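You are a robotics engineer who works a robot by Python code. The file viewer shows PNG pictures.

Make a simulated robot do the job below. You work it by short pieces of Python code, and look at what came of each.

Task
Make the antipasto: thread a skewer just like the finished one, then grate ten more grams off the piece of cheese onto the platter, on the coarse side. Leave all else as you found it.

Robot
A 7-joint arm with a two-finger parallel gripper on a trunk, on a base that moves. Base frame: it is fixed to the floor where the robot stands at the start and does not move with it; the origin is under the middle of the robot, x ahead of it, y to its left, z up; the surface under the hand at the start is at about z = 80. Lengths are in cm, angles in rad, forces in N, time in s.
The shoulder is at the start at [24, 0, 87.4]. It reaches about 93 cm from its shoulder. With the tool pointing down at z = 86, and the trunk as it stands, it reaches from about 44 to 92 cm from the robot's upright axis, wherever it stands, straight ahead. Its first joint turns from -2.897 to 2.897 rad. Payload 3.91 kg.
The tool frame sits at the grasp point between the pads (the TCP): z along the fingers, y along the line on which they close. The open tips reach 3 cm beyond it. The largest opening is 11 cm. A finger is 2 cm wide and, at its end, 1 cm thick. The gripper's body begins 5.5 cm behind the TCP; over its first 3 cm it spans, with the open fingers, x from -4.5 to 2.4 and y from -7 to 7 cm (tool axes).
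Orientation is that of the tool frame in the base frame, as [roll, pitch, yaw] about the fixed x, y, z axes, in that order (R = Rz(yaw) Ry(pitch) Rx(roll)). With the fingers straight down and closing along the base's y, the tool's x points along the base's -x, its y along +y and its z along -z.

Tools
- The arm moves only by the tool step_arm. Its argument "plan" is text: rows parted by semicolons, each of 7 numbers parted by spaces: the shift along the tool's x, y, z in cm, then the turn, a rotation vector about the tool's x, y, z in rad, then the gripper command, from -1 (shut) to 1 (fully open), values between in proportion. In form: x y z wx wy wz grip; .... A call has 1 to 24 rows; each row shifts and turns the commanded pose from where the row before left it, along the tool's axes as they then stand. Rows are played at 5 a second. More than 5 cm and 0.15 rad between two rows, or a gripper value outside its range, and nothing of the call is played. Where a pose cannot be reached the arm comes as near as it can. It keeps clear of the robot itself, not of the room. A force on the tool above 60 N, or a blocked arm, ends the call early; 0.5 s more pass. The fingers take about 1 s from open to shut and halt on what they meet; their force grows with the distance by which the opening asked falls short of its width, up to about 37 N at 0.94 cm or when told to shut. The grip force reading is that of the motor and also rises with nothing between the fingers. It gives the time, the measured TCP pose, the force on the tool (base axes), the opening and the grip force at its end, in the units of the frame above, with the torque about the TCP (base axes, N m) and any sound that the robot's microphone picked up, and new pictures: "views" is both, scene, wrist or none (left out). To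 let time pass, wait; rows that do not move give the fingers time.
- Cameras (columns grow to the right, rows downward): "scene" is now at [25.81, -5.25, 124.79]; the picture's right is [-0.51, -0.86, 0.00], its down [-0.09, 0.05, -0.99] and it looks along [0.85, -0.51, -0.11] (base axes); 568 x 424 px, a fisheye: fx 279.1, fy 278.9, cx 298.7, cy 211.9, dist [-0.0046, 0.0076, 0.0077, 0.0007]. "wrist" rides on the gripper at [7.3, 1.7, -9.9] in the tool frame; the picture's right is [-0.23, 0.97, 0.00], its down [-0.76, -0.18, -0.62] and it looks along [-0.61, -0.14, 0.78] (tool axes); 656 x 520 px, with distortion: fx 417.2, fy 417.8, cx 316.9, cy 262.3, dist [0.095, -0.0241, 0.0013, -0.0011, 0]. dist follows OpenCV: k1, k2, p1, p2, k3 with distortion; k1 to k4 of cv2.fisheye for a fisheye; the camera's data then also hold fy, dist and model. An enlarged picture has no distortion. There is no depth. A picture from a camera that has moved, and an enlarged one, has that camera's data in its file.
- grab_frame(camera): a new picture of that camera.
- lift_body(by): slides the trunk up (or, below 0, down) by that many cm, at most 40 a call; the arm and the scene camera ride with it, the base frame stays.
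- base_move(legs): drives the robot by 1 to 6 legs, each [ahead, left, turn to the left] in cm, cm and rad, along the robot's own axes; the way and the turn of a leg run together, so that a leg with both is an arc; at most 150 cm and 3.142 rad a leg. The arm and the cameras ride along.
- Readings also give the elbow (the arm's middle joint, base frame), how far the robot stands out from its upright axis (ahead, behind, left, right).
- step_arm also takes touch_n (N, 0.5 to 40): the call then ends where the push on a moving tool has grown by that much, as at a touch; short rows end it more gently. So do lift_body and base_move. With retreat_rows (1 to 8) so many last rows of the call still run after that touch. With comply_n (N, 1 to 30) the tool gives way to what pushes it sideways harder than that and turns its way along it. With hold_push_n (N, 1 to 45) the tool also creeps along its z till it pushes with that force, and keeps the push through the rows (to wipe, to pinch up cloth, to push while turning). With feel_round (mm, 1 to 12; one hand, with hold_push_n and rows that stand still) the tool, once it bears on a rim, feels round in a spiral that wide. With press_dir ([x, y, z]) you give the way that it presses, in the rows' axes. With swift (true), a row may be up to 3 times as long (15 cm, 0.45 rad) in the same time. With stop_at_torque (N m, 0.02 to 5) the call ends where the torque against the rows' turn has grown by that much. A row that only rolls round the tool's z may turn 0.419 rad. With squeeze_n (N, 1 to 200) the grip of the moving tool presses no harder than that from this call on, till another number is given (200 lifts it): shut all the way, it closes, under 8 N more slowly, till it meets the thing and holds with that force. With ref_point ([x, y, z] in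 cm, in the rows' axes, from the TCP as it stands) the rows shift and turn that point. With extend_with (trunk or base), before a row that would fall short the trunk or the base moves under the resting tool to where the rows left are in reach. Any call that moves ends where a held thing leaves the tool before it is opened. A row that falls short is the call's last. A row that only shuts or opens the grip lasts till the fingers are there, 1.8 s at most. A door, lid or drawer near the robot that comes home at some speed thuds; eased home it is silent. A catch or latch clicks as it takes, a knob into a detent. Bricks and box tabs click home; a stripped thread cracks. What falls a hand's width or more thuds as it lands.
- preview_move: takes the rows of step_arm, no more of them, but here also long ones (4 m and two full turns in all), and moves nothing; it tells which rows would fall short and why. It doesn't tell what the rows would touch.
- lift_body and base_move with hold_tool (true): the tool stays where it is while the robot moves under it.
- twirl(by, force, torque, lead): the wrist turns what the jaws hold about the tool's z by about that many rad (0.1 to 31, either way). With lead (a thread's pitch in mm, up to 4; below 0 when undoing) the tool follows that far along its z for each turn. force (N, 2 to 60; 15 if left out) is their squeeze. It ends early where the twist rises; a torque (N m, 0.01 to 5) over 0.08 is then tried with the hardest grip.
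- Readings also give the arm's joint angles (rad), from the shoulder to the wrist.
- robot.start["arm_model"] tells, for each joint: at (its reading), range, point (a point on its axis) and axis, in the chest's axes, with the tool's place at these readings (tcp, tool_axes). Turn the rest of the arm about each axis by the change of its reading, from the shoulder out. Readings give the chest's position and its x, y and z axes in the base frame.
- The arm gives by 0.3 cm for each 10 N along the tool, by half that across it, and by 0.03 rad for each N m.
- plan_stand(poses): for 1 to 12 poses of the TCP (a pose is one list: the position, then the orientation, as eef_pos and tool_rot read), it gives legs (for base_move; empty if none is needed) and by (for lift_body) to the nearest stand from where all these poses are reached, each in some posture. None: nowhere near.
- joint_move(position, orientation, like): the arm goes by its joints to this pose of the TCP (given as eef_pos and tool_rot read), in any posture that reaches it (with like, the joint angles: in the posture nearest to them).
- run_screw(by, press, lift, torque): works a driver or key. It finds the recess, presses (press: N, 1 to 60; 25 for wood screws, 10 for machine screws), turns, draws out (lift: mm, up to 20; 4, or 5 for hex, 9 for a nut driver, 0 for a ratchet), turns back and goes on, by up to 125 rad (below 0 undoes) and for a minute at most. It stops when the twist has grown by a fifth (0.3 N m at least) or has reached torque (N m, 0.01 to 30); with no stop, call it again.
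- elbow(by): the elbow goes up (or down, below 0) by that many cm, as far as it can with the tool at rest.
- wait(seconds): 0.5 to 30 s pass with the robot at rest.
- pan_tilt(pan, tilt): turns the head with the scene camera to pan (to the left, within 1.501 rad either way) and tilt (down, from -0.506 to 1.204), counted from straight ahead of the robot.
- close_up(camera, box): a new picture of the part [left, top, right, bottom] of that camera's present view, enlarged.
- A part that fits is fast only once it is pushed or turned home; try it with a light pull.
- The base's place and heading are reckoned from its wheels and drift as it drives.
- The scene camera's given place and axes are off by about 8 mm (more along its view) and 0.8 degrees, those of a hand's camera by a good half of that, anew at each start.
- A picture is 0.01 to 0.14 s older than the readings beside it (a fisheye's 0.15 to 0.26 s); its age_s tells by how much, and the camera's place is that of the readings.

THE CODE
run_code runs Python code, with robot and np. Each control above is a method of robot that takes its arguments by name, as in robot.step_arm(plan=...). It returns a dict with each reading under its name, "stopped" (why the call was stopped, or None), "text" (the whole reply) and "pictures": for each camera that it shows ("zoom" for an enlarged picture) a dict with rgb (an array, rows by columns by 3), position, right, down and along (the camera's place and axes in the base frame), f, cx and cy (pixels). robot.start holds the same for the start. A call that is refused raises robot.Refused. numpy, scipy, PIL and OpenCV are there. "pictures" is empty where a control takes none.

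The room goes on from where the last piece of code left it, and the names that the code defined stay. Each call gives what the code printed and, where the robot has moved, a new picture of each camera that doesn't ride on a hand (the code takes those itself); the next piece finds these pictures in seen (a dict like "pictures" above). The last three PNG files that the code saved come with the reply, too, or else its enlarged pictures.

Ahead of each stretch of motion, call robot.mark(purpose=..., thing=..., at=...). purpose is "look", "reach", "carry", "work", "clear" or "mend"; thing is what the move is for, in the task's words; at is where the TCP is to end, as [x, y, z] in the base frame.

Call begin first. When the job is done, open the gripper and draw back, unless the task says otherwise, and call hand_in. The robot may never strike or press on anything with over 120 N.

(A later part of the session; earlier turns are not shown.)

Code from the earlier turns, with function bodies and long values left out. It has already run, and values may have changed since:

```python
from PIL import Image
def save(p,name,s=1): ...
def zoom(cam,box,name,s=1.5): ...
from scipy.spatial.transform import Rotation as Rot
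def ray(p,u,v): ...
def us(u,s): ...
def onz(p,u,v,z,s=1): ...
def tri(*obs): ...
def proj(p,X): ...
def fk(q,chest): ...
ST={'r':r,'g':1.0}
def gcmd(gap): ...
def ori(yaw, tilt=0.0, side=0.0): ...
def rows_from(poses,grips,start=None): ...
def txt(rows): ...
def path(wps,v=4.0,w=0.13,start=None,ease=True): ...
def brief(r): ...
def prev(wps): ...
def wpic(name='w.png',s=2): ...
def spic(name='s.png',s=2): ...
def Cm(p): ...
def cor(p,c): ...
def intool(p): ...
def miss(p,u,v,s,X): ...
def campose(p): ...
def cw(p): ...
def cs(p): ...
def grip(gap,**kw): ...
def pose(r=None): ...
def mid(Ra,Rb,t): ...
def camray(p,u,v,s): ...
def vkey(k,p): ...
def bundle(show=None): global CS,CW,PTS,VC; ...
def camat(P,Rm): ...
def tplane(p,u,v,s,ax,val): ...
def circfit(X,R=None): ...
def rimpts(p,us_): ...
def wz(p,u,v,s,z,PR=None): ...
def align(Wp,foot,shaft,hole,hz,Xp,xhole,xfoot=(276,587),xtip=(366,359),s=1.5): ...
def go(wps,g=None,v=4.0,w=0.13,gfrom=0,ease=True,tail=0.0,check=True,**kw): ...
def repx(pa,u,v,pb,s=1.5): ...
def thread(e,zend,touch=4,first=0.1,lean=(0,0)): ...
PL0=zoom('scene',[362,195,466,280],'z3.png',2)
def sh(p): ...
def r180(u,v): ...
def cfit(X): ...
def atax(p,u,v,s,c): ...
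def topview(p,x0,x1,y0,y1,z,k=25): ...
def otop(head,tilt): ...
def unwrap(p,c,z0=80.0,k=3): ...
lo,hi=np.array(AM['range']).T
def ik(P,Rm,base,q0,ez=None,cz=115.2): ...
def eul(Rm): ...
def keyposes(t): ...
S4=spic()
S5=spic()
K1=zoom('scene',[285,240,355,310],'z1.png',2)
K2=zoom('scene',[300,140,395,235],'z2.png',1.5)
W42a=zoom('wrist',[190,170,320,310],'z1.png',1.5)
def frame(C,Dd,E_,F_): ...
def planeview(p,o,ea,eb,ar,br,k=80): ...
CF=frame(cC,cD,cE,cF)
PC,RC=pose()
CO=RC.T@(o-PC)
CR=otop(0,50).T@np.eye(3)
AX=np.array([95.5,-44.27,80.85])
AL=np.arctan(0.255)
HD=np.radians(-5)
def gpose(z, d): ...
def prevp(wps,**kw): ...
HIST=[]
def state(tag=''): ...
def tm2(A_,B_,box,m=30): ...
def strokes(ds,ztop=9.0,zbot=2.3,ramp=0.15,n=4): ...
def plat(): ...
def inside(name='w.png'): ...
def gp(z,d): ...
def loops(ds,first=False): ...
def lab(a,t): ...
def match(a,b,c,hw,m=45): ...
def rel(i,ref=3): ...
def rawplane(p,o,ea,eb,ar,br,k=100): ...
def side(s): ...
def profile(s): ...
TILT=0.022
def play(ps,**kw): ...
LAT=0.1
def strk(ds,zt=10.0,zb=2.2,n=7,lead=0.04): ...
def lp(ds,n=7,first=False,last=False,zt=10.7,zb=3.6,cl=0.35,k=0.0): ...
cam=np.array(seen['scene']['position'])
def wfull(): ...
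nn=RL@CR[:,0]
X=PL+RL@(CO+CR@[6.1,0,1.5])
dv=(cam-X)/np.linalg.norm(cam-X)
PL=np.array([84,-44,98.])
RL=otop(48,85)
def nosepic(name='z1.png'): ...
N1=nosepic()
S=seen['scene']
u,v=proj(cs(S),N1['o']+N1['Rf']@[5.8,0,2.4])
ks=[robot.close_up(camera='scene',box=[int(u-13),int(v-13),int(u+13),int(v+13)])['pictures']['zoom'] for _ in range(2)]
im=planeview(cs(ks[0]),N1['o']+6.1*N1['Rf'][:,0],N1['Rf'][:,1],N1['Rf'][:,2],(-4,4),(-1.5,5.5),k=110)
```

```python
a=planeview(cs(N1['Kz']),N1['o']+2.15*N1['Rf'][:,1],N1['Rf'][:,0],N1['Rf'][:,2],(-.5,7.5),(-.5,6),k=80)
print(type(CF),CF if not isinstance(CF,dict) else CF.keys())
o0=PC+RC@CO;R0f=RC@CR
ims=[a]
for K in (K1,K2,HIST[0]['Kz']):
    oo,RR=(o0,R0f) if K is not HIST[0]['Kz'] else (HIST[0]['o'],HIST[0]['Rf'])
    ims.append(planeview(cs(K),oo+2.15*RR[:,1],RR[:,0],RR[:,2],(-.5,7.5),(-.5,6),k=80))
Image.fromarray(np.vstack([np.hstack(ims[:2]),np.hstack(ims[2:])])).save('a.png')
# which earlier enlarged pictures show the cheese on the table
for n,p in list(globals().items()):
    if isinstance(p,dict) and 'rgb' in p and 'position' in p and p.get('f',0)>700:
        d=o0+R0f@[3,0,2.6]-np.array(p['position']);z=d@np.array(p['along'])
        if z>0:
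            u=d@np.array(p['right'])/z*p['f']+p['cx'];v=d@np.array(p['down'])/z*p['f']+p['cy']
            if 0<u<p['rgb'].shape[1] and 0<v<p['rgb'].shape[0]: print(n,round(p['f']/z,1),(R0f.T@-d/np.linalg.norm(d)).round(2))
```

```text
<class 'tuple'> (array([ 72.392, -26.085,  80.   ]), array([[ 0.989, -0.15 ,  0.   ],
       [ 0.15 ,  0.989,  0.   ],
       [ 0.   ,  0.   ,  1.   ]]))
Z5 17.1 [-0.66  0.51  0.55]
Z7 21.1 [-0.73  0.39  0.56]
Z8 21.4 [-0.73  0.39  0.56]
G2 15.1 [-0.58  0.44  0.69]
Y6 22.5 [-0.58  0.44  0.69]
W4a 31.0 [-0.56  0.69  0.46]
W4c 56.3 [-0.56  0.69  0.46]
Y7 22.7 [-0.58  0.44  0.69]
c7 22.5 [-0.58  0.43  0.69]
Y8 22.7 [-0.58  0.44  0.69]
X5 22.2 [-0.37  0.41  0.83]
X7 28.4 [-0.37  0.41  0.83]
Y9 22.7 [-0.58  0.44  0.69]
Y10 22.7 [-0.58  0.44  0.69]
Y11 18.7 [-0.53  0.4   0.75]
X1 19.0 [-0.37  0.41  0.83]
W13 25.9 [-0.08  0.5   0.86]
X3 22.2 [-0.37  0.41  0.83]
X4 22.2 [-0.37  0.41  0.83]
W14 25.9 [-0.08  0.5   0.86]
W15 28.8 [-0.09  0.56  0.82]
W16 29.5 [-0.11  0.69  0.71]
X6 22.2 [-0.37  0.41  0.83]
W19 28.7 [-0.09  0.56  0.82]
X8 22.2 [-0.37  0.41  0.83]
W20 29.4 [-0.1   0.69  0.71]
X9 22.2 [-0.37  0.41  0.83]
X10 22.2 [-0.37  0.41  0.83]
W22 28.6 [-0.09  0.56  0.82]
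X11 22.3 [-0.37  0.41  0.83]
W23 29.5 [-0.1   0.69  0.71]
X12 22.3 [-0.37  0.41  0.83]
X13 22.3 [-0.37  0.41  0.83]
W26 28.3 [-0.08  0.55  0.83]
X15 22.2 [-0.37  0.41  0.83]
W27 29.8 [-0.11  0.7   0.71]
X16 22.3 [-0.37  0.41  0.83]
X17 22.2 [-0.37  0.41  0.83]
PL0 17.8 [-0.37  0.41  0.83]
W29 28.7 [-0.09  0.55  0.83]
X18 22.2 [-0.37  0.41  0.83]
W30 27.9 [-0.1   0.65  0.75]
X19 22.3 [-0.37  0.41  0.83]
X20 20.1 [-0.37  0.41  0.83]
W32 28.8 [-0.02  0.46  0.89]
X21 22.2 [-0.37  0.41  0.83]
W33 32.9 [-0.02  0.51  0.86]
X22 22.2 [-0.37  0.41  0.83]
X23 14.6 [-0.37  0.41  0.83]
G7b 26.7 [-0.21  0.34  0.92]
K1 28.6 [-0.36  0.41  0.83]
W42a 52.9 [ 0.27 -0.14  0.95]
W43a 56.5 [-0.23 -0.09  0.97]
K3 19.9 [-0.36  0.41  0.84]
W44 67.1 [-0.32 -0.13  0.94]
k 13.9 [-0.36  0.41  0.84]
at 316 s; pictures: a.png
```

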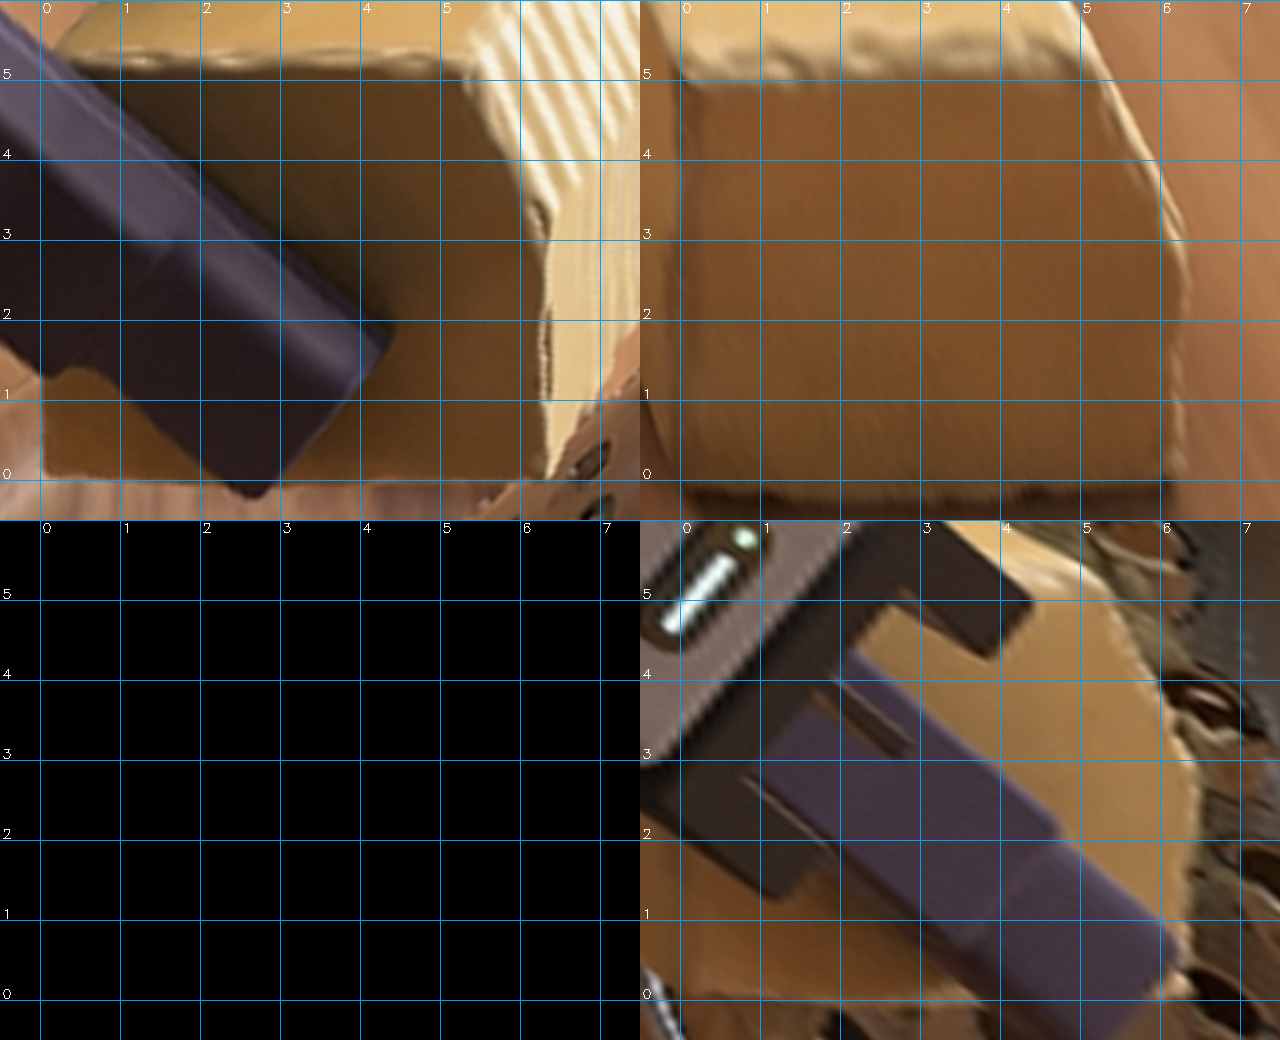

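```python
G10=zoom('scene',[285,135,385,240],'z1.png',2)
k=cs(G10)
a=planeview(k,np.array([0,0,82.3]),np.array([0,-1.,0]),np.array([1.,0,0]),(22,56),(83,109),k=30)
k0=cs(PL0)
b=planeview(k0,np.array([0,0,82.3]),np.array([0,-1.,0]),np.array([1.,0,0]),(22,56),(83,109),k=30)
Image.fromarray(np.vstack([a,b])).save('a.png')
```

```text
at 320 s; pictures: z1.png, a.png
```

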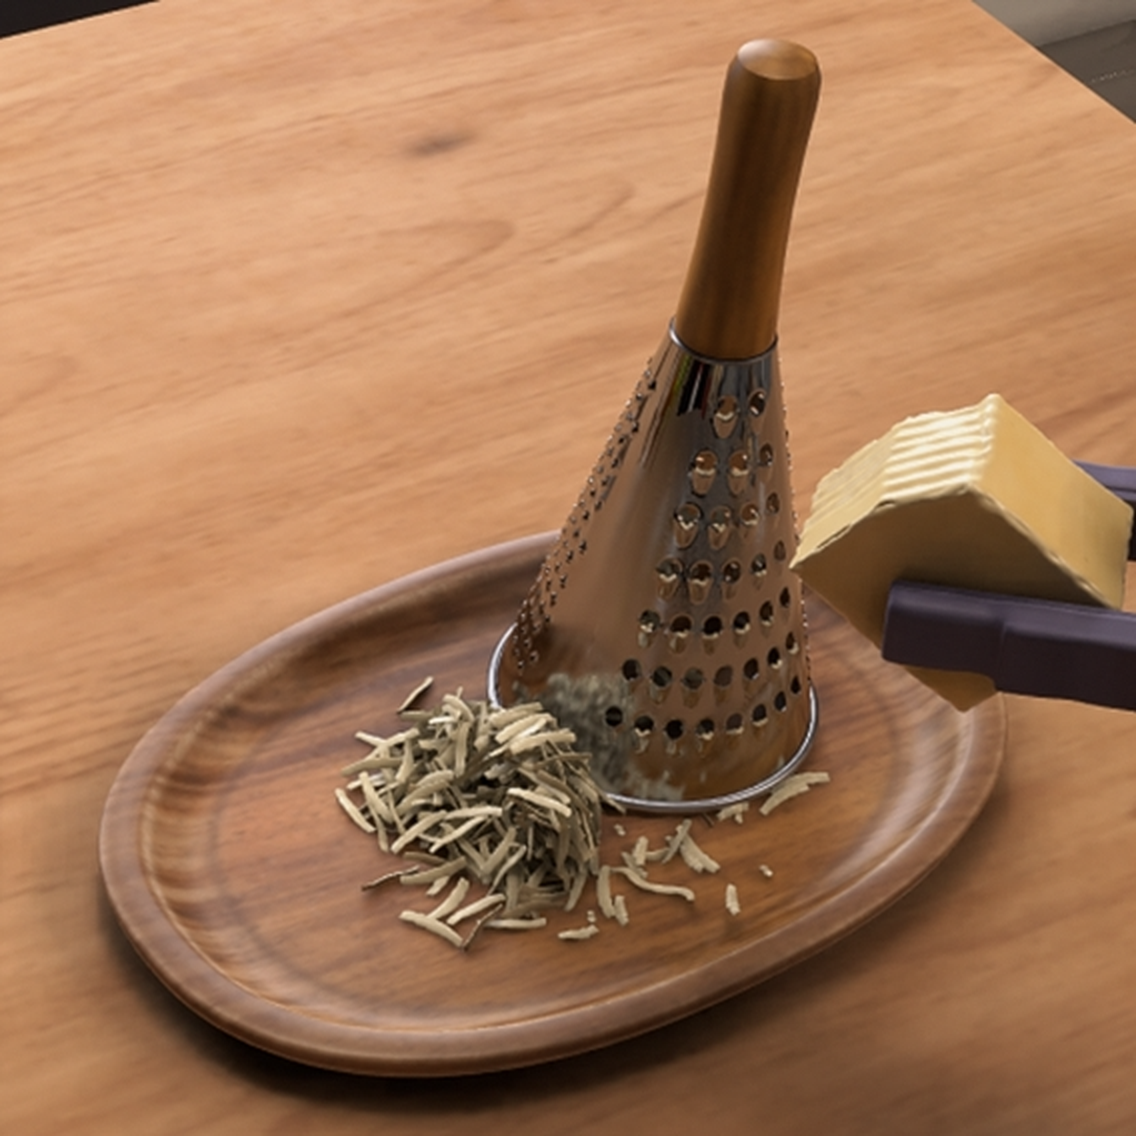

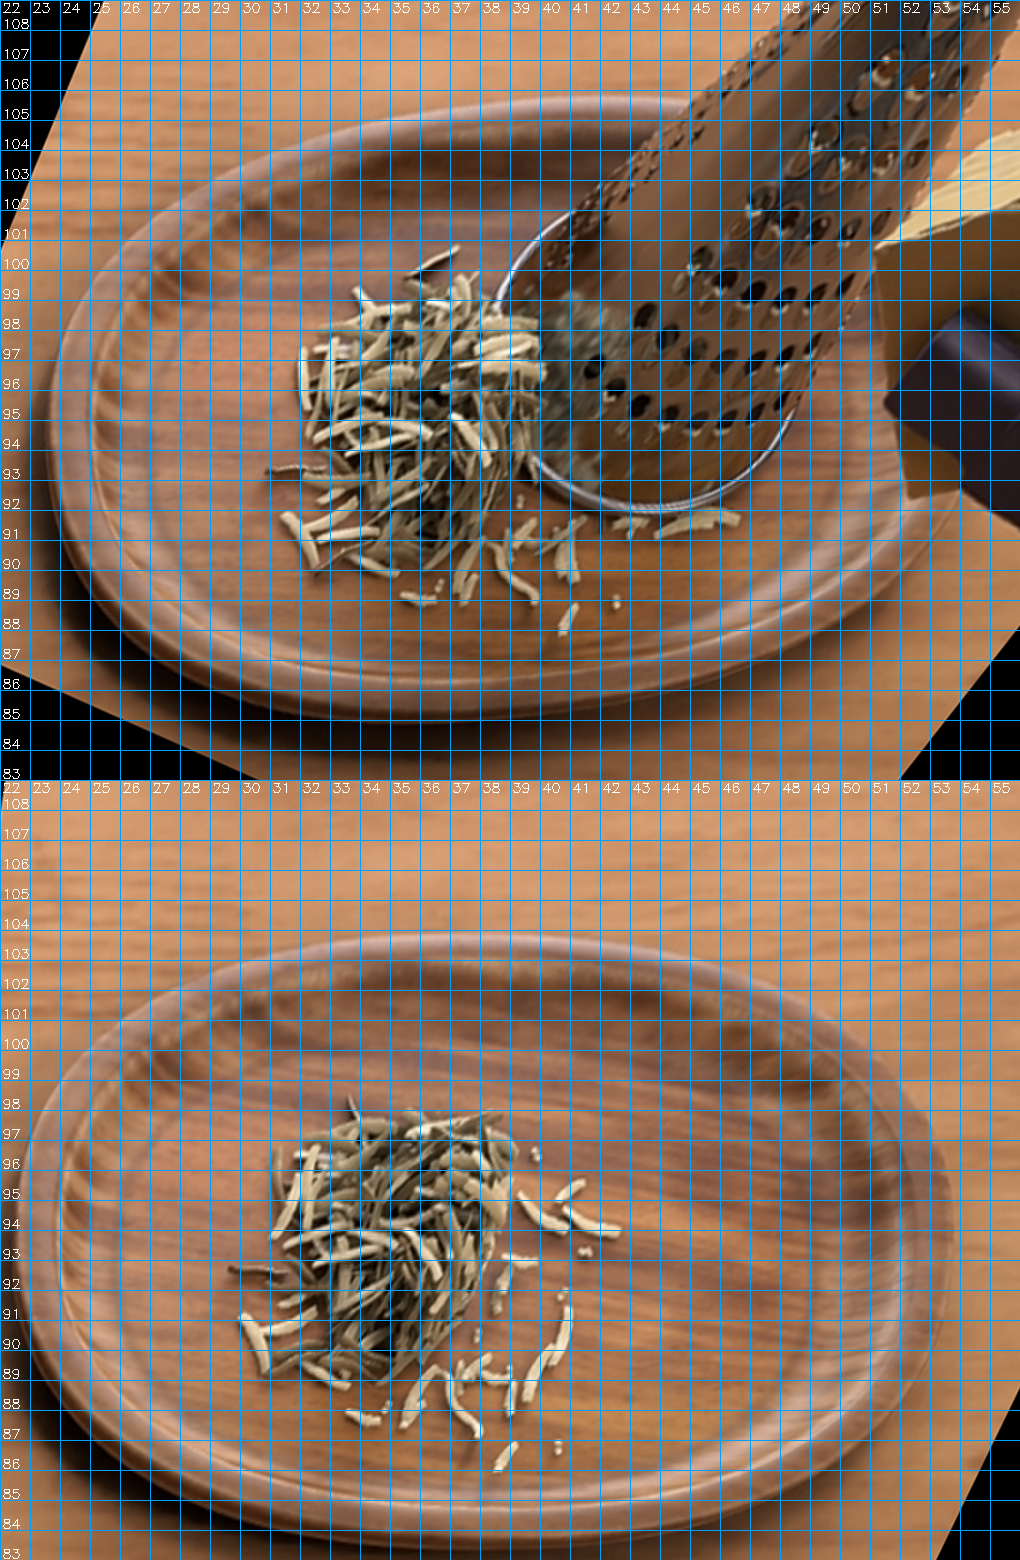

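```python
PH=20
def gp(z,d):
    hd=np.array([np.cos(HD),np.sin(HD),0]);Rm=otop(np.degrees(HD),50-np.degrees(AL)+PH)
    n=hd*np.cos(AL)-np.array([0,0,np.sin(AL)])
    X=AX-hd*(5.3-0.255*z)+[0,0,z]+n*(d-TILT*(z-2))+LAT*np.array([-np.sin(HD),np.cos(HD),0])
    return X-Rm@(CO+CR@[6.1,0,0]),Rm
print(gp(12,2.0)[0],gp(3,2.9)[0],lo,hi)
print(prevp([gp(12,2.0),gp(3.2,2.9)]))
robot.mark(purpose='work',thing='grate the cheese on the coarse side',at=[float(x) for x in gp(3.5,2.75)[0]])
go([gp(12,2.0)],v=3,w=0.14)
def ramp(d0,d1,zt=11,zb=3.5,n=8): return [gp(zt+(zb-zt)*t,d0+(d1-d0)*t) for t in np.linspace(0,1,n+1)]
def back(d): return [gp(3.2,d-0.5),gp(6.2,d-0.8),gp(9.2,d-0.8),gp(12,d-0.35)]
state('top')
print('err',pose()[0]-ST['cmd'][0])
```

```text
[ 90.159 -43.702  94.98 ] [ 88.933 -43.595  85.709] [-2.862 -1.152 -2.566  0.035 -2.862 -2.007 -3.002] [2.862 2.164 2.566 2.566 2.862 2.007 3.002]
every row is in reach
t 326.1 pos [90.14, -43.78, 94.89] rot [3.138, -0.967, -0.085] F [-0.6, -0.3, -1.8] T [-0.01, 0.0, 0.03] gap 4.37 29.9 
 q [1.559, 1.735, -1.967, 1.578, -1.059, 0.227, -0.382] elb [40.77, -32.67, 119.61] stop None
  >> joints allow a turn about the tool's z of: [5.236, -2.793]
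 err [ 0.041 -0.053 -0.156] [-0.001  0.006 -0.001] rows 9
top z 11.38 d 1.85 lat 0.04 handle [ 2.54 -0.  ] collar [ 2.93 -0.28] foot [ 2.65 -0.06] platter [1.52 1.97]
err [ 0.041 -0.053 -0.156]
at 328 s; pictures: scene, z2.png, a.png
```

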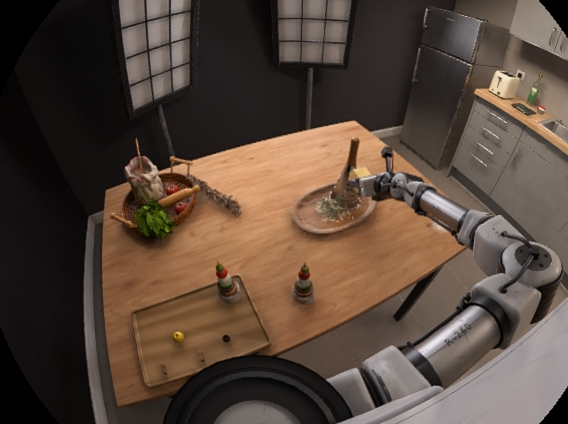

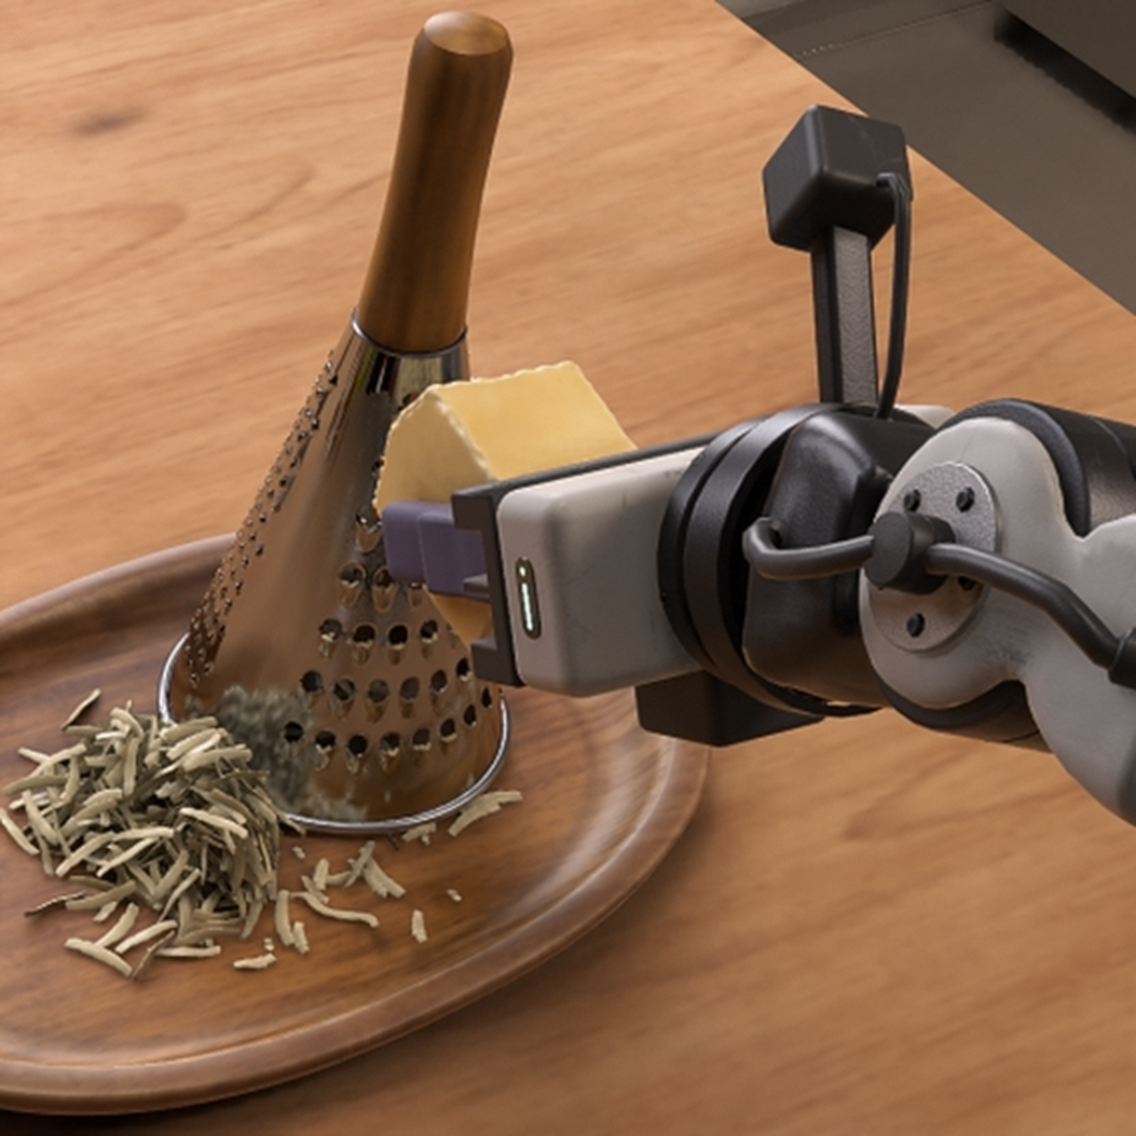

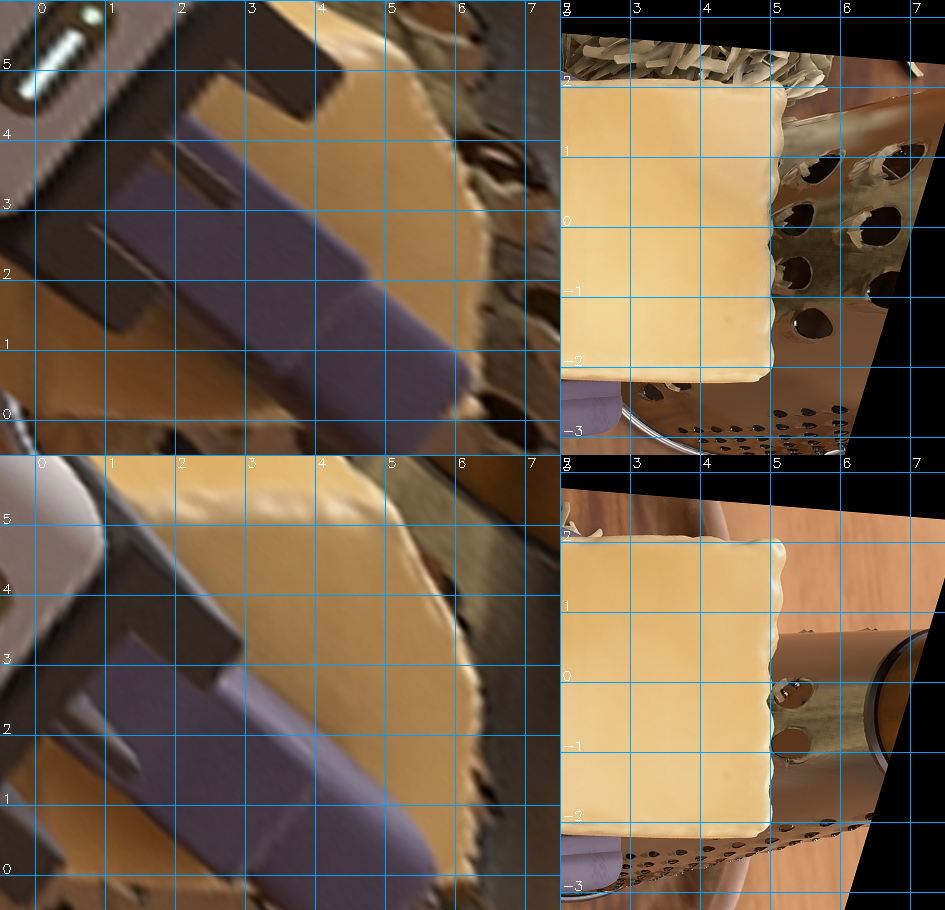

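```python
E0=len(HIST)-1
play(ramp(2.55,2.8,zb=4.0)+[gp(4.0,2.8)]*2)
state('e1');plat();I7=inside()
```

```text
t 333.9 pos [89.07, -43.49, 86.42] rot [3.141, -0.967, -0.085] F [-1.9, 0.2, -0.9] T [0.0, -0.01, 0.03] gap 4.37 29.4 
 q [1.553, 1.58, -2.028, 1.525, -1.112, 0.164, -0.469] elb [41.14, -32.96, 113.74] stop None
  >> mean force: [-1.9, 0.32, -0.67]
  >> joints allow a turn about the tool's z of: [5.585, -2.618]
e1 z 2.97 d 2.95 lat 0.17 handle [ 2.48 -0.15] collar [ 3.06 -0.41] foot [ 3.31 -0.3 ] platter [1.53 2.05]
[('table', array([-0.03, -0.01])), ('shredL', array([ 0.82, -1.4 ])), ('shredF', array([ 1.3 , -1.71])), ('shredB', array([ 1.49, -0.38]))]
at 336 s; pictures: scene, z2.png, a.png, w.png
```

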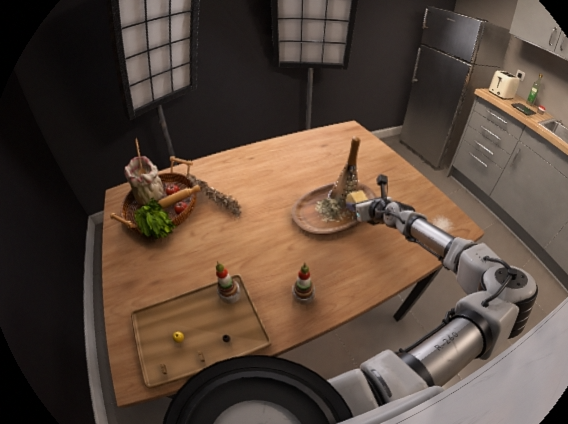

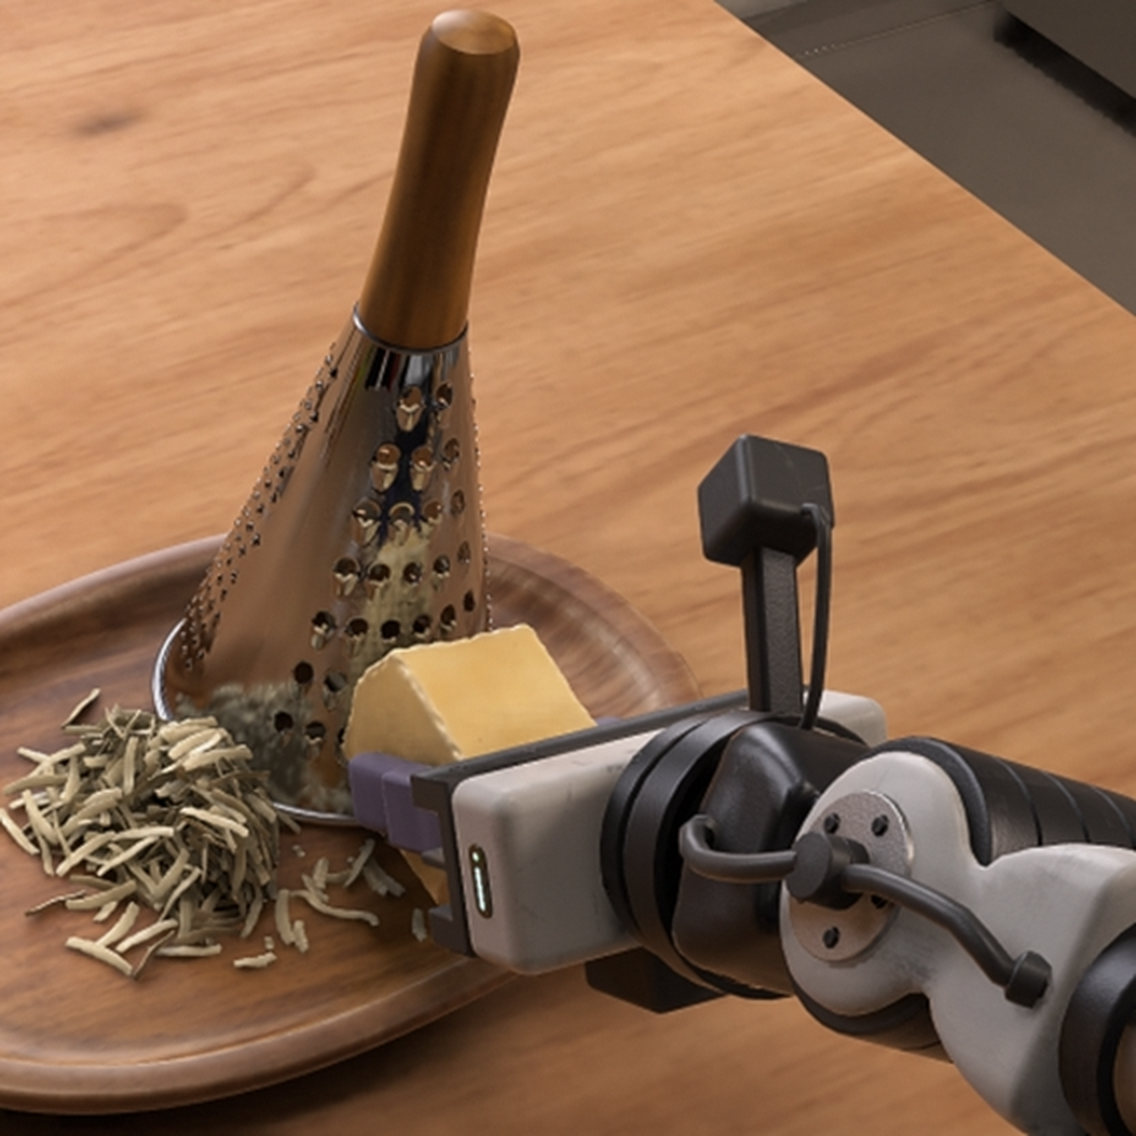

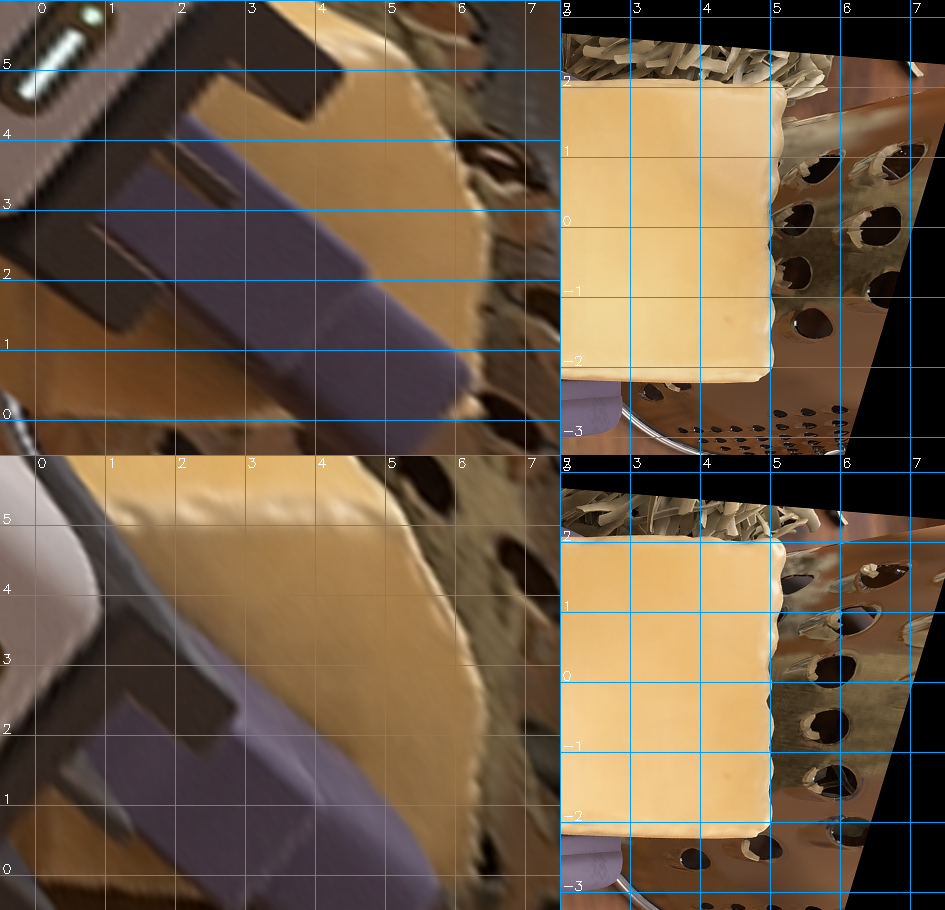

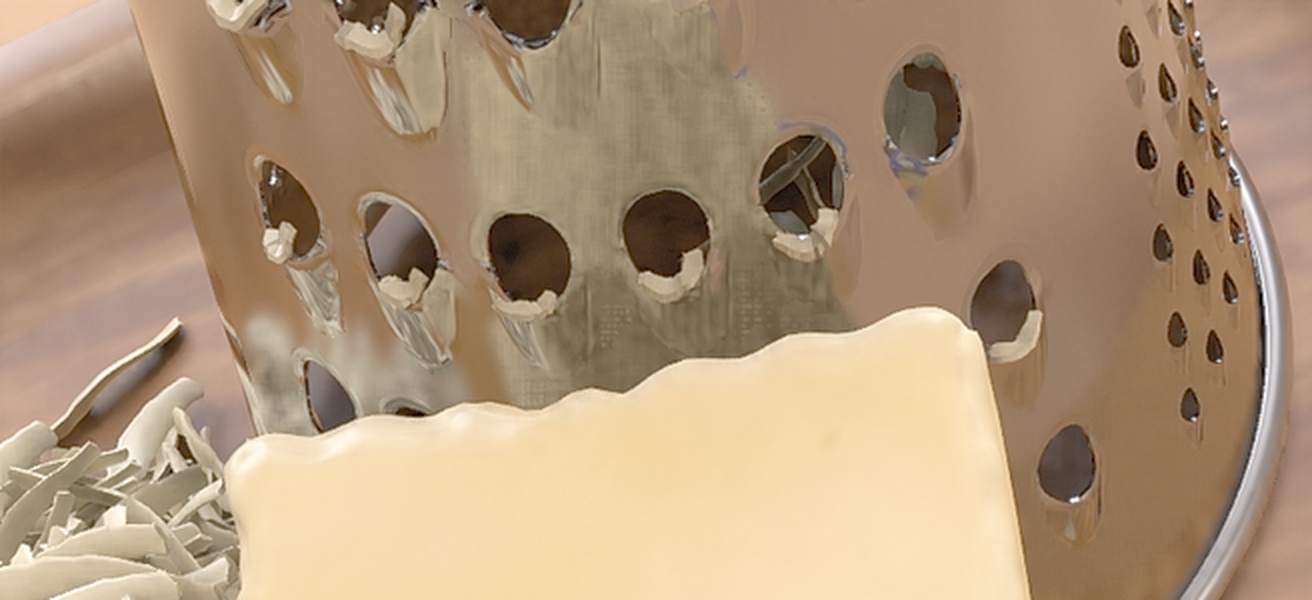

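```python
q=np.array(ST['r']['joint angles']);p,R_,pts=fk(q,np.array(ST['r']['chest position']));print(np.round(pts,1),p)
print([round(np.linalg.norm(pts[i+1]-pts[i]),1) for i in range(6)],np.linalg.norm(p-pts[5]))
S=seen['scene'];print('table corner',onz(cs(S),483,233,80),'far corner',onz(cs(S),355,121,80),'leg foot',onz(cs(S),399,320,0))
k=zoom('scene',[370,220,500,340],'z1.png',1)
Image.fromarray(topview(cs(G10),84,108,-56,-21,80.85,k=35)).save('a.png')
Image.fromarray(unwrap(cs(G10),(98.25,-44.55),81.05)[:,270:780]).resize((1020,730)).save('z2.png')
```

```text
[[ 42.1   4.4 125.1]
 [ 42.1   4.4 115.1]
 [ 42.3  -6.4 115.2]
 [ 45.9 -31.5 113.9]
 [ 56.2 -35.4 108.9]
 [ 78.1 -36.3  98.1]
 [ 83.9 -36.   94.1]] [ 94.973 -35.527  86.463]
[np.float64(10.0), np.float64(10.8), np.float64(25.4), np.float64(12.0), np.float64(24.5), np.float64(7.0)] 20.500002914936577
table corner [ 63.071 -83.968  80.   ] far corner [147.814 -82.019  80.   ] leg foot [ 68.196 -77.602   0.   ]
at 340 s; pictures: z1.png, a.png, z2.png
```

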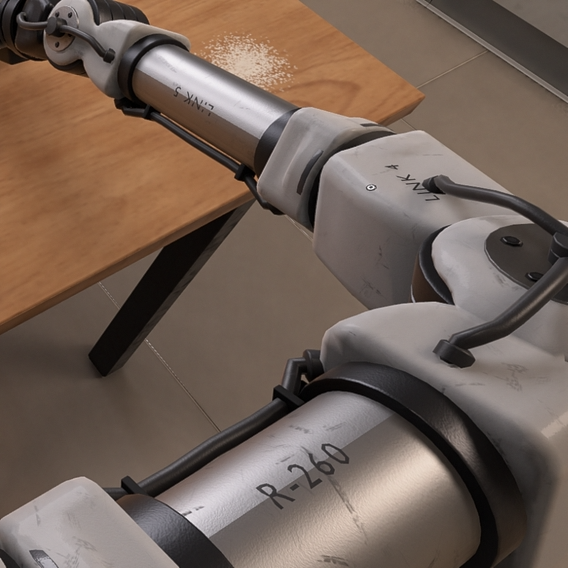

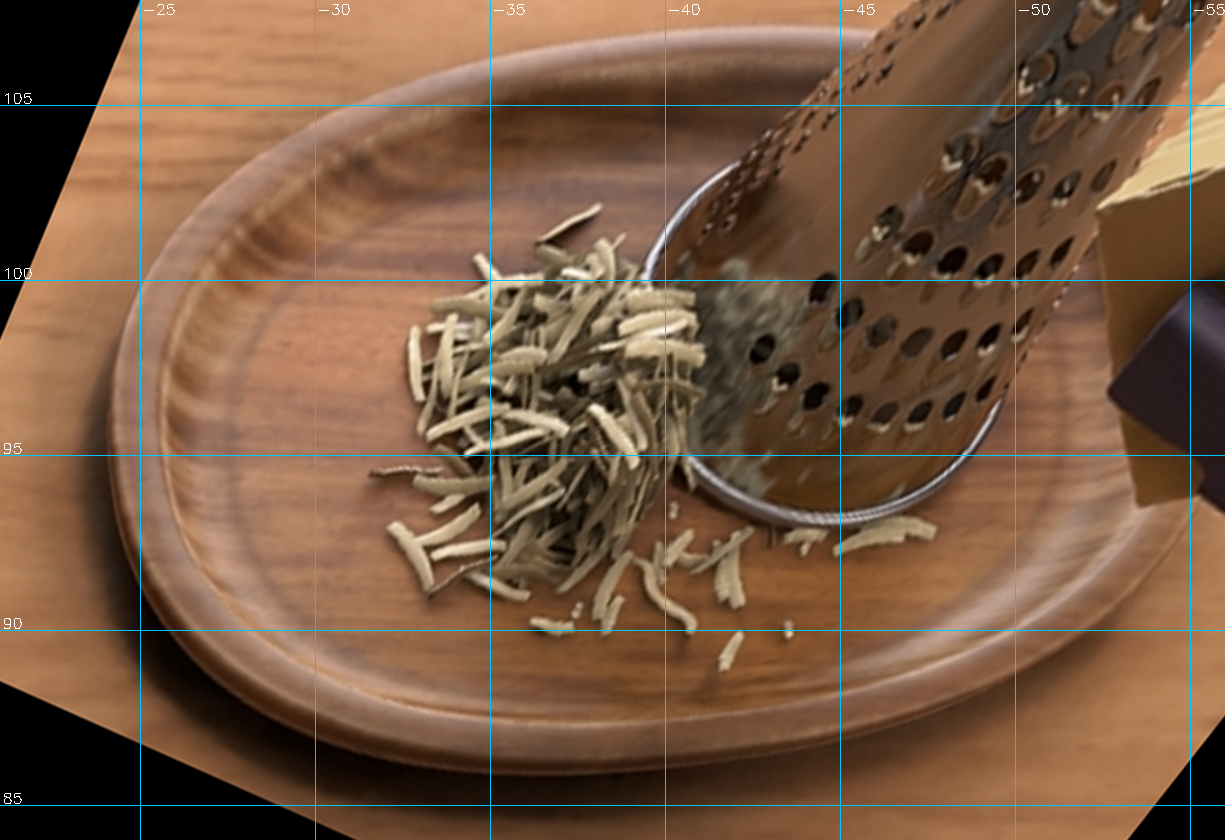

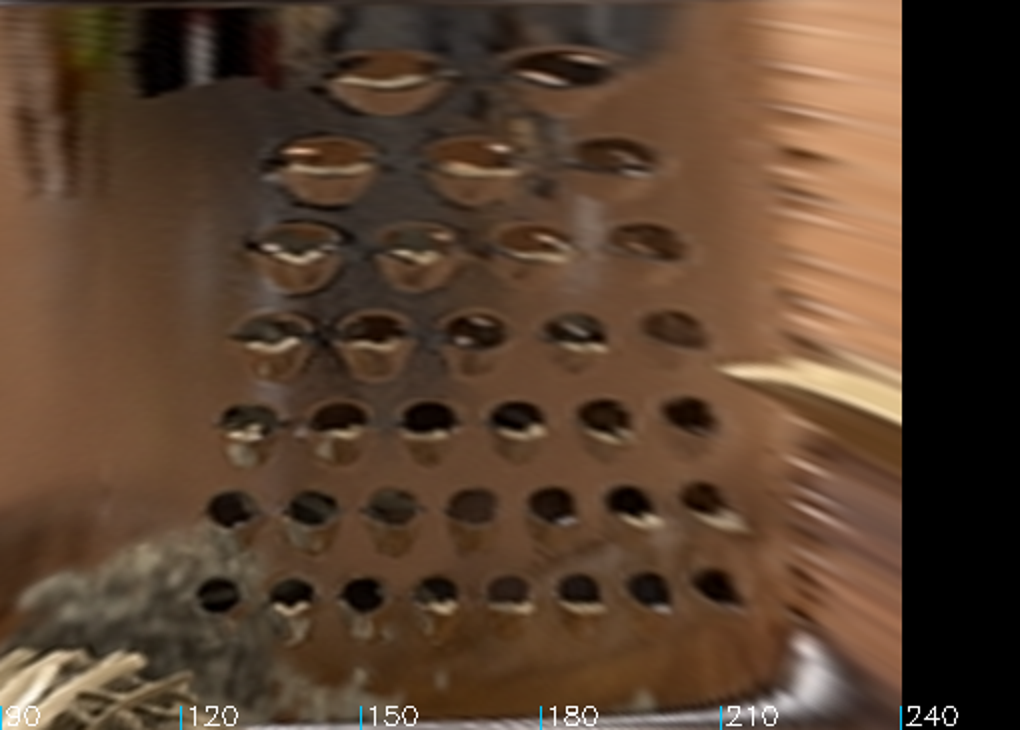

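```python
def Rz_(a): return Rot.from_euler('z',a,degrees=True).as_matrix()
def gtool(h,tau,zg=16.6,out=1.3,caz=168):
    Rt=otop(h-caz,tau);return np.array([0,0,zg])-out*Rt[:,2],Rt
def lgrater(X,zc,eps,beta,dl):
    th=AL+np.radians(beta);e=np.radians(eps)
    g=np.array([np.cos(e)*np.cos(th),np.sin(e)*np.cos(th),-np.sin(th)]);c=np.array([-np.cos(e)*np.sin(th),-np.sin(e)*np.sin(th),-np.cos(th)])
    R_=np.stack([c,np.cross(g,c),g],1);return np.array(X)-R_@[5.3-0.255*zc,0,zc],R_@Rz_(dl)
def comp(A,B): return A[0]+A[1]@B[0],A[1]@B[1]
rng=np.random.default_rng(0)
def bestik(P,Rm,base,seeds):
    out=None
    for q0 in seeds:
        q,e,el,wr=ik(P,Rm,base,q0)
        m=min((q-lo).min(),(hi-q).min()) if e<0.05 else -e
        if out is None or m>out[0]: out=(m,q,el,wr)
    return out
qn=np.array(ST['r']['joint angles']);seeds=[np.array([1.35,1.23,-1.27,0.69,-0.54,1.65,-1.66]),np.array([1.4,1.7,-2.0,1.45,-1.2,0.5,-0.2])]
for h,tau in ((130,85),(120,85),(130,70),(140,70),(110,85)):
    T=gtool(h,tau);G=comp((np.array([98.4,-44.6,81.0]),Rz_(168)),T);res=[]
    for bx in (24,31):
        for by in (-10,-20,-30,-40,-50,-60):
            for bh in (-0.5,-0.25,0,0.25):
                m,q,el,wr=bestik(*G,(bx,by,bh),seeds[:1])
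                if m>0.04: res.append((bx,by,bh,round(m,2),q.round(2).tolist(),el.round().tolist()))
    res.sort(key=lambda a:-a[1]);print(h,tau,len(res));[print('  ',a) for a in res[:5]]
```

```text
130 85 19
   (31, -30, -0.5, np.float64(0.05), [0.32, 1.53, -1.98, 1.08, -0.1, 1.96, -2.03], [79.0, -66.0, 112.0])
   (31, -40, -0.5, np.float64(0.26), [0.24, 1.53, -1.95, 1.22, -0.07, 1.75, -1.97], [81.0, -73.0, 112.0])
   (31, -40, -0.25, np.float64(0.19), [0.62, 1.53, -1.95, 1.27, -0.12, 1.81, -1.98], [80.0, -71.0, 112.0])
   (31, -40, 0, np.float64(0.08), [0.93, 1.53, -1.96, 1.21, -0.15, 1.93, -2.01], [79.0, -67.0, 112.0])
   (24, -50, -0.5, np.float64(0.18), [-0.16, 1.54, -2.12, 0.8, 0.17, 1.82, -2.01], [80.0, -71.0, 112.0])
120 85 25
   (31, -30, -0.5, np.float64(0.22), [0.44, 1.53, -1.96, 1.21, -0.08, 1.78, -1.98], [76.0, -69.0, 112.0])
   (31, -30, -0.25, np.float64(0.13), [0.78, 1.53, -1.96, 1.2, -0.12, 1.88, -2.0], [75.0, -65.0, 112.0])
   (24, -40, -0.5, np.float64(0.26), [0.12, 1.53, -2.02, 0.96, 0.07, 1.75, -1.98], [76.0, -70.0, 112.0])
   (24, -40, -0.25, np.float64(0.21), [0.5, 1.53, -2.0, 1.02, 0.01, 1.8, -1.99], [76.0, -68.0, 112.0])
   (24, -40, 0, np.float64(0.08), [0.79, 1.54, -2.03, 0.94, 0.0, 1.92, -2.03], [75.0, -63.0, 112.0])
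130 70 25
   (31, -30, -0.5, np.float64(0.19), [0.38, 1.6, -1.9, 1.21, -0.31, 1.82, -2.0], [78.0, -67.0, 115.0])
   (31, -30, -0.25, np.float64(0.11), [0.73, 1.6, -1.9, 1.22, -0.36, 1.9, -2.04], [77.0, -64.0, 115.0])
   (24, -40, -0.5, np.float64(0.2), [0.04, 1.61, -2.01, 0.9, -0.15, 1.81, -2.01], [78.0, -67.0, 115.0])
   (24, -40, -0.25, np.float64(0.16), [0.43, 1.61, -1.97, 0.99, -0.23, 1.85, -2.02], [77.0, -66.0, 115.0])
   (24, -40, 0, np.float64(0.06), [0.74, 1.61, -1.99, 0.93, -0.25, 1.95, -2.09], [77.0, -62.0, 115.0])
140 70 18
   (31, -40, -0.5, np.float64(0.21), [0.18, 1.6, -1.9, 1.21, -0.3, 1.79, -1.99], [82.0, -72.0, 115.0])
   (31, -40, -0.25, np.float64(0.17), [0.56, 1.6, -1.89, 1.29, -0.35, 1.84, -2.01], [81.0, -70.0, 115.0])
   (31, -40, 0, np.float64(0.07), [0.89, 1.6, -1.89, 1.25, -0.39, 1.94, -2.06], [80.0, -66.0, 115.0])
   (24, -50, -0.5, np.float64(0.12), [-0.25, 1.62, -2.16, 0.72, -0.02, 1.89, -2.08], [81.0, -67.0, 115.0])
   (24, -50, -0.25, np.float64(0.14), [0.2, 1.61, -2.0, 0.92, -0.19, 1.86, -2.04], [81.0, -69.0, 115.0])
110 85 30
   (31, -20, -0.5, np.float64(0.15), [0.57, 1.53, -1.98, 1.09, -0.06, 1.86, -2.0], [72.0, -61.0, 112.0])
   (24, -30, -0.5, np.float64(0.25), [0.31, 1.53, -2.02, 0.97, 0.06, 1.75, -1.98], [72.0, -65.0, 112.0])
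   (24, -30, -0.25, np.float64(0.16), [0.65, 1.53, -2.03, 0.95, 0.03, 1.85, -2.0], [72.0, -62.0, 112.0])
   (31, -30, -0.5, np.float64(0.41), [0.56, 1.53, -1.94, 1.34, -0.06, 1.6, -1.94], [73.0, -71.0, 112.0])
   (31, -30, -0.25, np.float64(0.3), [0.89, 1.53, -1.94, 1.32, -0.09, 1.7, -1.96], [72.0, -67.0, 112.0])
at 340 s; pictures: none, as the robot has not moved
```

```python
SK=[(np.array([71.75,-15.8,80]),np.array([71.75,-15.8,95.7])),(np.array([79.1,1.9,80]),np.array([79.1,1.9,96.3]))]
def segd(a,b,c,d):
    A=a+(b-a)*np.linspace(0,1,20)[:,None];B=c+(d-c)*np.linspace(0,1,10)[:,None];return np.linalg.norm(A[:,None]-B[None],axis=2).min()
BODY=np.array([[x,y,z] for x in (-4.5,2.4) for y in (-7,7) for z in (-5.5,-9.5)]);TIPS=np.array([[x,y,3] for x in (-1,1) for y in (-2.3,2.3)]+[[x,y,-1.5] for x in (-1.1,1.1) for y in (-2.8,2.8)])
def sim(keys,base,q0,n=6):
    q=np.array(q0);prev_=None
    for name,(P,Rm) in keys:
        ms=[]
        for t in ([1] if prev_ is None else np.arange(1,n+1)/n):
            Pt,Rt=(P,Rm) if prev_ is None else (prev_[0]+(P-prev_[0])*t,mid(prev_[1],Rm,t))
            q,e,el,wr=ik(Pt,Rt,base,q);cm=Pt+Rt@[7.3,1.7,-9.9]
            ms.append((min((q-lo).min(),(hi-q).min()) if e<0.05 else -e,abs(q[5]),min(segd(a,b,*s) for a,b in ((el,wr),(wr,Pt),(cm,cm)) for s in SK)))
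        print('%-8s'%name,'margin/q6/skewer',np.min(ms,0).round(2),'q',q.round(2),'elb',el.round(),'wr',wr.round(),'P',P.round(1),'low',(P+BODY@Rm.T)[:,2].min().round(1),(P+TIPS@Rm.T)[:,2].min().round(1));prev_=(P,Rm)
h,tau=125,85;T=gtool(h,tau)
XC=np.array([95.0,-27.6,86.2])
for base in ((31,-40,-0.2),(31,-36,-0.3)):
  print(base)
  sim([('grasp',comp((np.array([98.4,-44.6,81.0]),Rz_(168)),T)),('lift',comp((np.array([98,-44.6,90.0]),Rz_(150)),T)),
     ('L0',comp(lgrater(XC,13,100,3,8),T)),('L1',comp(lgrater(XC,4,100,3,8),T)),('dump',comp((np.array([96.5,-42,87.0]),Rz_(80)),T)),
     ('final',comp((np.array([125.7,-29.7,80.0]),Rz_(28)),T)),('up',(np.array([112,-25,104.]),otop(-5,70))),('chz',(np.array([93.5,-30,83.9]),otop(10,50))),('chzup',(np.array([85,-29,90.]),otop(10,40))),('chz2',(np.array([73.9,-26,83.1]),otop(10,30)))],base,[0.62,1.53,-1.95,1.27,-0.12,1.81,-1.98])
```

```text
(31, -40, -0.2)
grasp    margin/q6/skewer [ 0.26  1.75 40.57] q [ 0.74  1.53 -1.94  1.33 -0.12  1.75 -1.97] elb [ 78. -72. 112.] wr [111. -62.  99.] P [ 99.1 -45.7  97.7] low 93.7 96.5
lift     margin/q6/skewer [ 0.32  1.42 40.61] q [ 0.99  1.64 -1.81  1.64  0.    1.42 -1.8 ] elb [ 71. -77. 117.] wr [104. -65. 109.] P [ 98.4 -45.8 106.7] low 102.7 105.5
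L0       margin/q6/skewer [ 0.23  0.79 12.28] q [ 0.09  1.58 -1.92  2.21 -2.31  1.77  0.15] elb [ 90. -52. 114.] wr [ 81. -19. 103.] P [ 93.5 -23.3  88. ] low 87.4 84.1
L1       margin/q6/skewer [0.21 1.78 9.78] q [-0.18  1.57 -1.9   2.01 -2.21  1.79  0.22] elb [ 91. -42. 114.] wr [ 79. -10. 103.] P [ 91.9 -14.2  87.5] low 87.0 83.6
dump     margin/q6/skewer [-1.13  0.23 12.98] q [ 1.53  1.31 -1.86  2.53 -2.86  0.23  0.91] elb [ 52. -79. 105.] wr [ 79. -55. 106.] P [ 95.5 -42.8 103.7] low 99.7 102.5
final    margin/q6/skewer [ 0.    0.33 13.76] q [-1.33  1.51  1.94  1.53 -2.03  0.33 -2.67] elb [ 73. -14. 112.] wr [105. -24.  98.] P [124.4 -29.4  96.7] low 92.7 95.5
up       margin/q6/skewer [ 0.    0.29 15.67] q [-1.58  2.05  2.04  2.03 -2.86  0.4  -2.31] elb [ 64. -13. 130.] wr [ 93. -23. 111.] P [112. -25. 104.] low 101.7 102.0
chz      margin/q6/skewer [-2.24  0.51 13.59] q [-1.43  1.95  2.57  2.41 -2.86  0.95 -2.37] elb [ 68. -13. 126.] wr [ 77. -31.  96.] P [ 93.5 -30.   83.9] low 84.0 81.2
chzup    margin/q6/skewer [-4.61  0.7  13.25] q [-1.67  2.16  2.52  2.57 -2.86  0.7  -2.35] elb [ 60. -14. 133.] wr [ 71. -28. 102.] P [ 85. -29.  90.] low 91.3 87.1
chz2     margin/q6/skewer [-4.32  0.4   9.47] q [-2.07  2.11  2.57  2.57 -2.86  0.4  -2.  ] elb [ 47. -13. 131.] wr [ 63. -23. 100.] P [ 73.9 -26.   83.1] low 85.6 80.0
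(31, -36, -0.3)
grasp    margin/q6/skewer [ 0.21  1.8  40.57] q [ 0.63  1.53 -1.95  1.27 -0.11  1.8  -1.98] elb [ 78. -70. 112.] wr [111. -62.  99.] P [ 99.1 -45.7  97.7] low 93.7 96.5
lift     margin/q6/skewer [ 0.27  1.47 40.61] q [ 0.89  1.64 -1.81  1.59  0.    1.47 -1.8 ] elb [ 71. -75. 117.] wr [104. -65. 109.] P [ 98.4 -45.8 106.7] low 102.7 105.5
L0       margin/q6/skewer [ 0.22  0.8  12.28] q [ 0.05  1.58 -1.93  2.23 -2.33  1.76  0.12] elb [ 89. -52. 114.] wr [ 81. -19. 103.] P [ 93.5 -23.3  88. ] low 87.4 84.1
L1       margin/q6/skewer [0.22 1.76 9.78] q [-0.23  1.57 -1.91  2.04 -2.23  1.79  0.2 ] elb [ 90. -42. 114.] wr [ 79. -10. 103.] P [ 91.9 -14.2  87.5] low 87.0 83.6
dump     margin/q6/skewer [-0.61  0.17 12.98] q [ 1.44  1.35 -1.85  2.5  -2.86  0.17  0.94] elb [ 51. -78. 106.] wr [ 79. -55. 106.] P [ 95.5 -42.8 103.7] low 99.7 102.5
final    margin/q6/skewer [ 0.    0.34 11.7 ] q [-1.4   1.51  1.94  1.53 -2.12  0.34 -2.59] elb [ 73. -13. 112.] wr [105. -24.  98.] P [124.4 -29.4  96.7] low 92.7 95.5
up       margin/q6/skewer [ 0.    0.32 15.87] q [-1.62  2.09  2.07  2.04 -2.86  0.44 -2.36] elb [ 65. -13. 132.] wr [ 93. -23. 111.] P [112. -25. 104.] low 101.7 102.0
chz      margin/q6/skewer [-2.91  0.55 12.72] q [-1.5   1.93  2.57  2.41 -2.86  0.99 -2.38] elb [ 68. -11. 125.] wr [ 76. -31.  96.] P [ 93.5 -30.   83.9] low 84.0 81.2
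chzup    margin/q6/skewer [-5.18  0.74 12.82] q [-1.68  2.16  2.56  2.57 -2.86  0.74 -2.41] elb [ 62. -13. 133.] wr [ 72. -28. 101.] P [ 85. -29.  90.] low 91.3 87.1
chz2     margin/q6/skewer [-5.28  0.42  8.96] q [-2.14  2.09  2.57  2.57 -2.86  0.42 -2.02] elb [ 47. -11. 131.] wr [ 63. -22. 100.] P [ 73.9 -26.   83.1] low 85.6 80.0
at 340 s; pictures: none, as the robot has not moved
```

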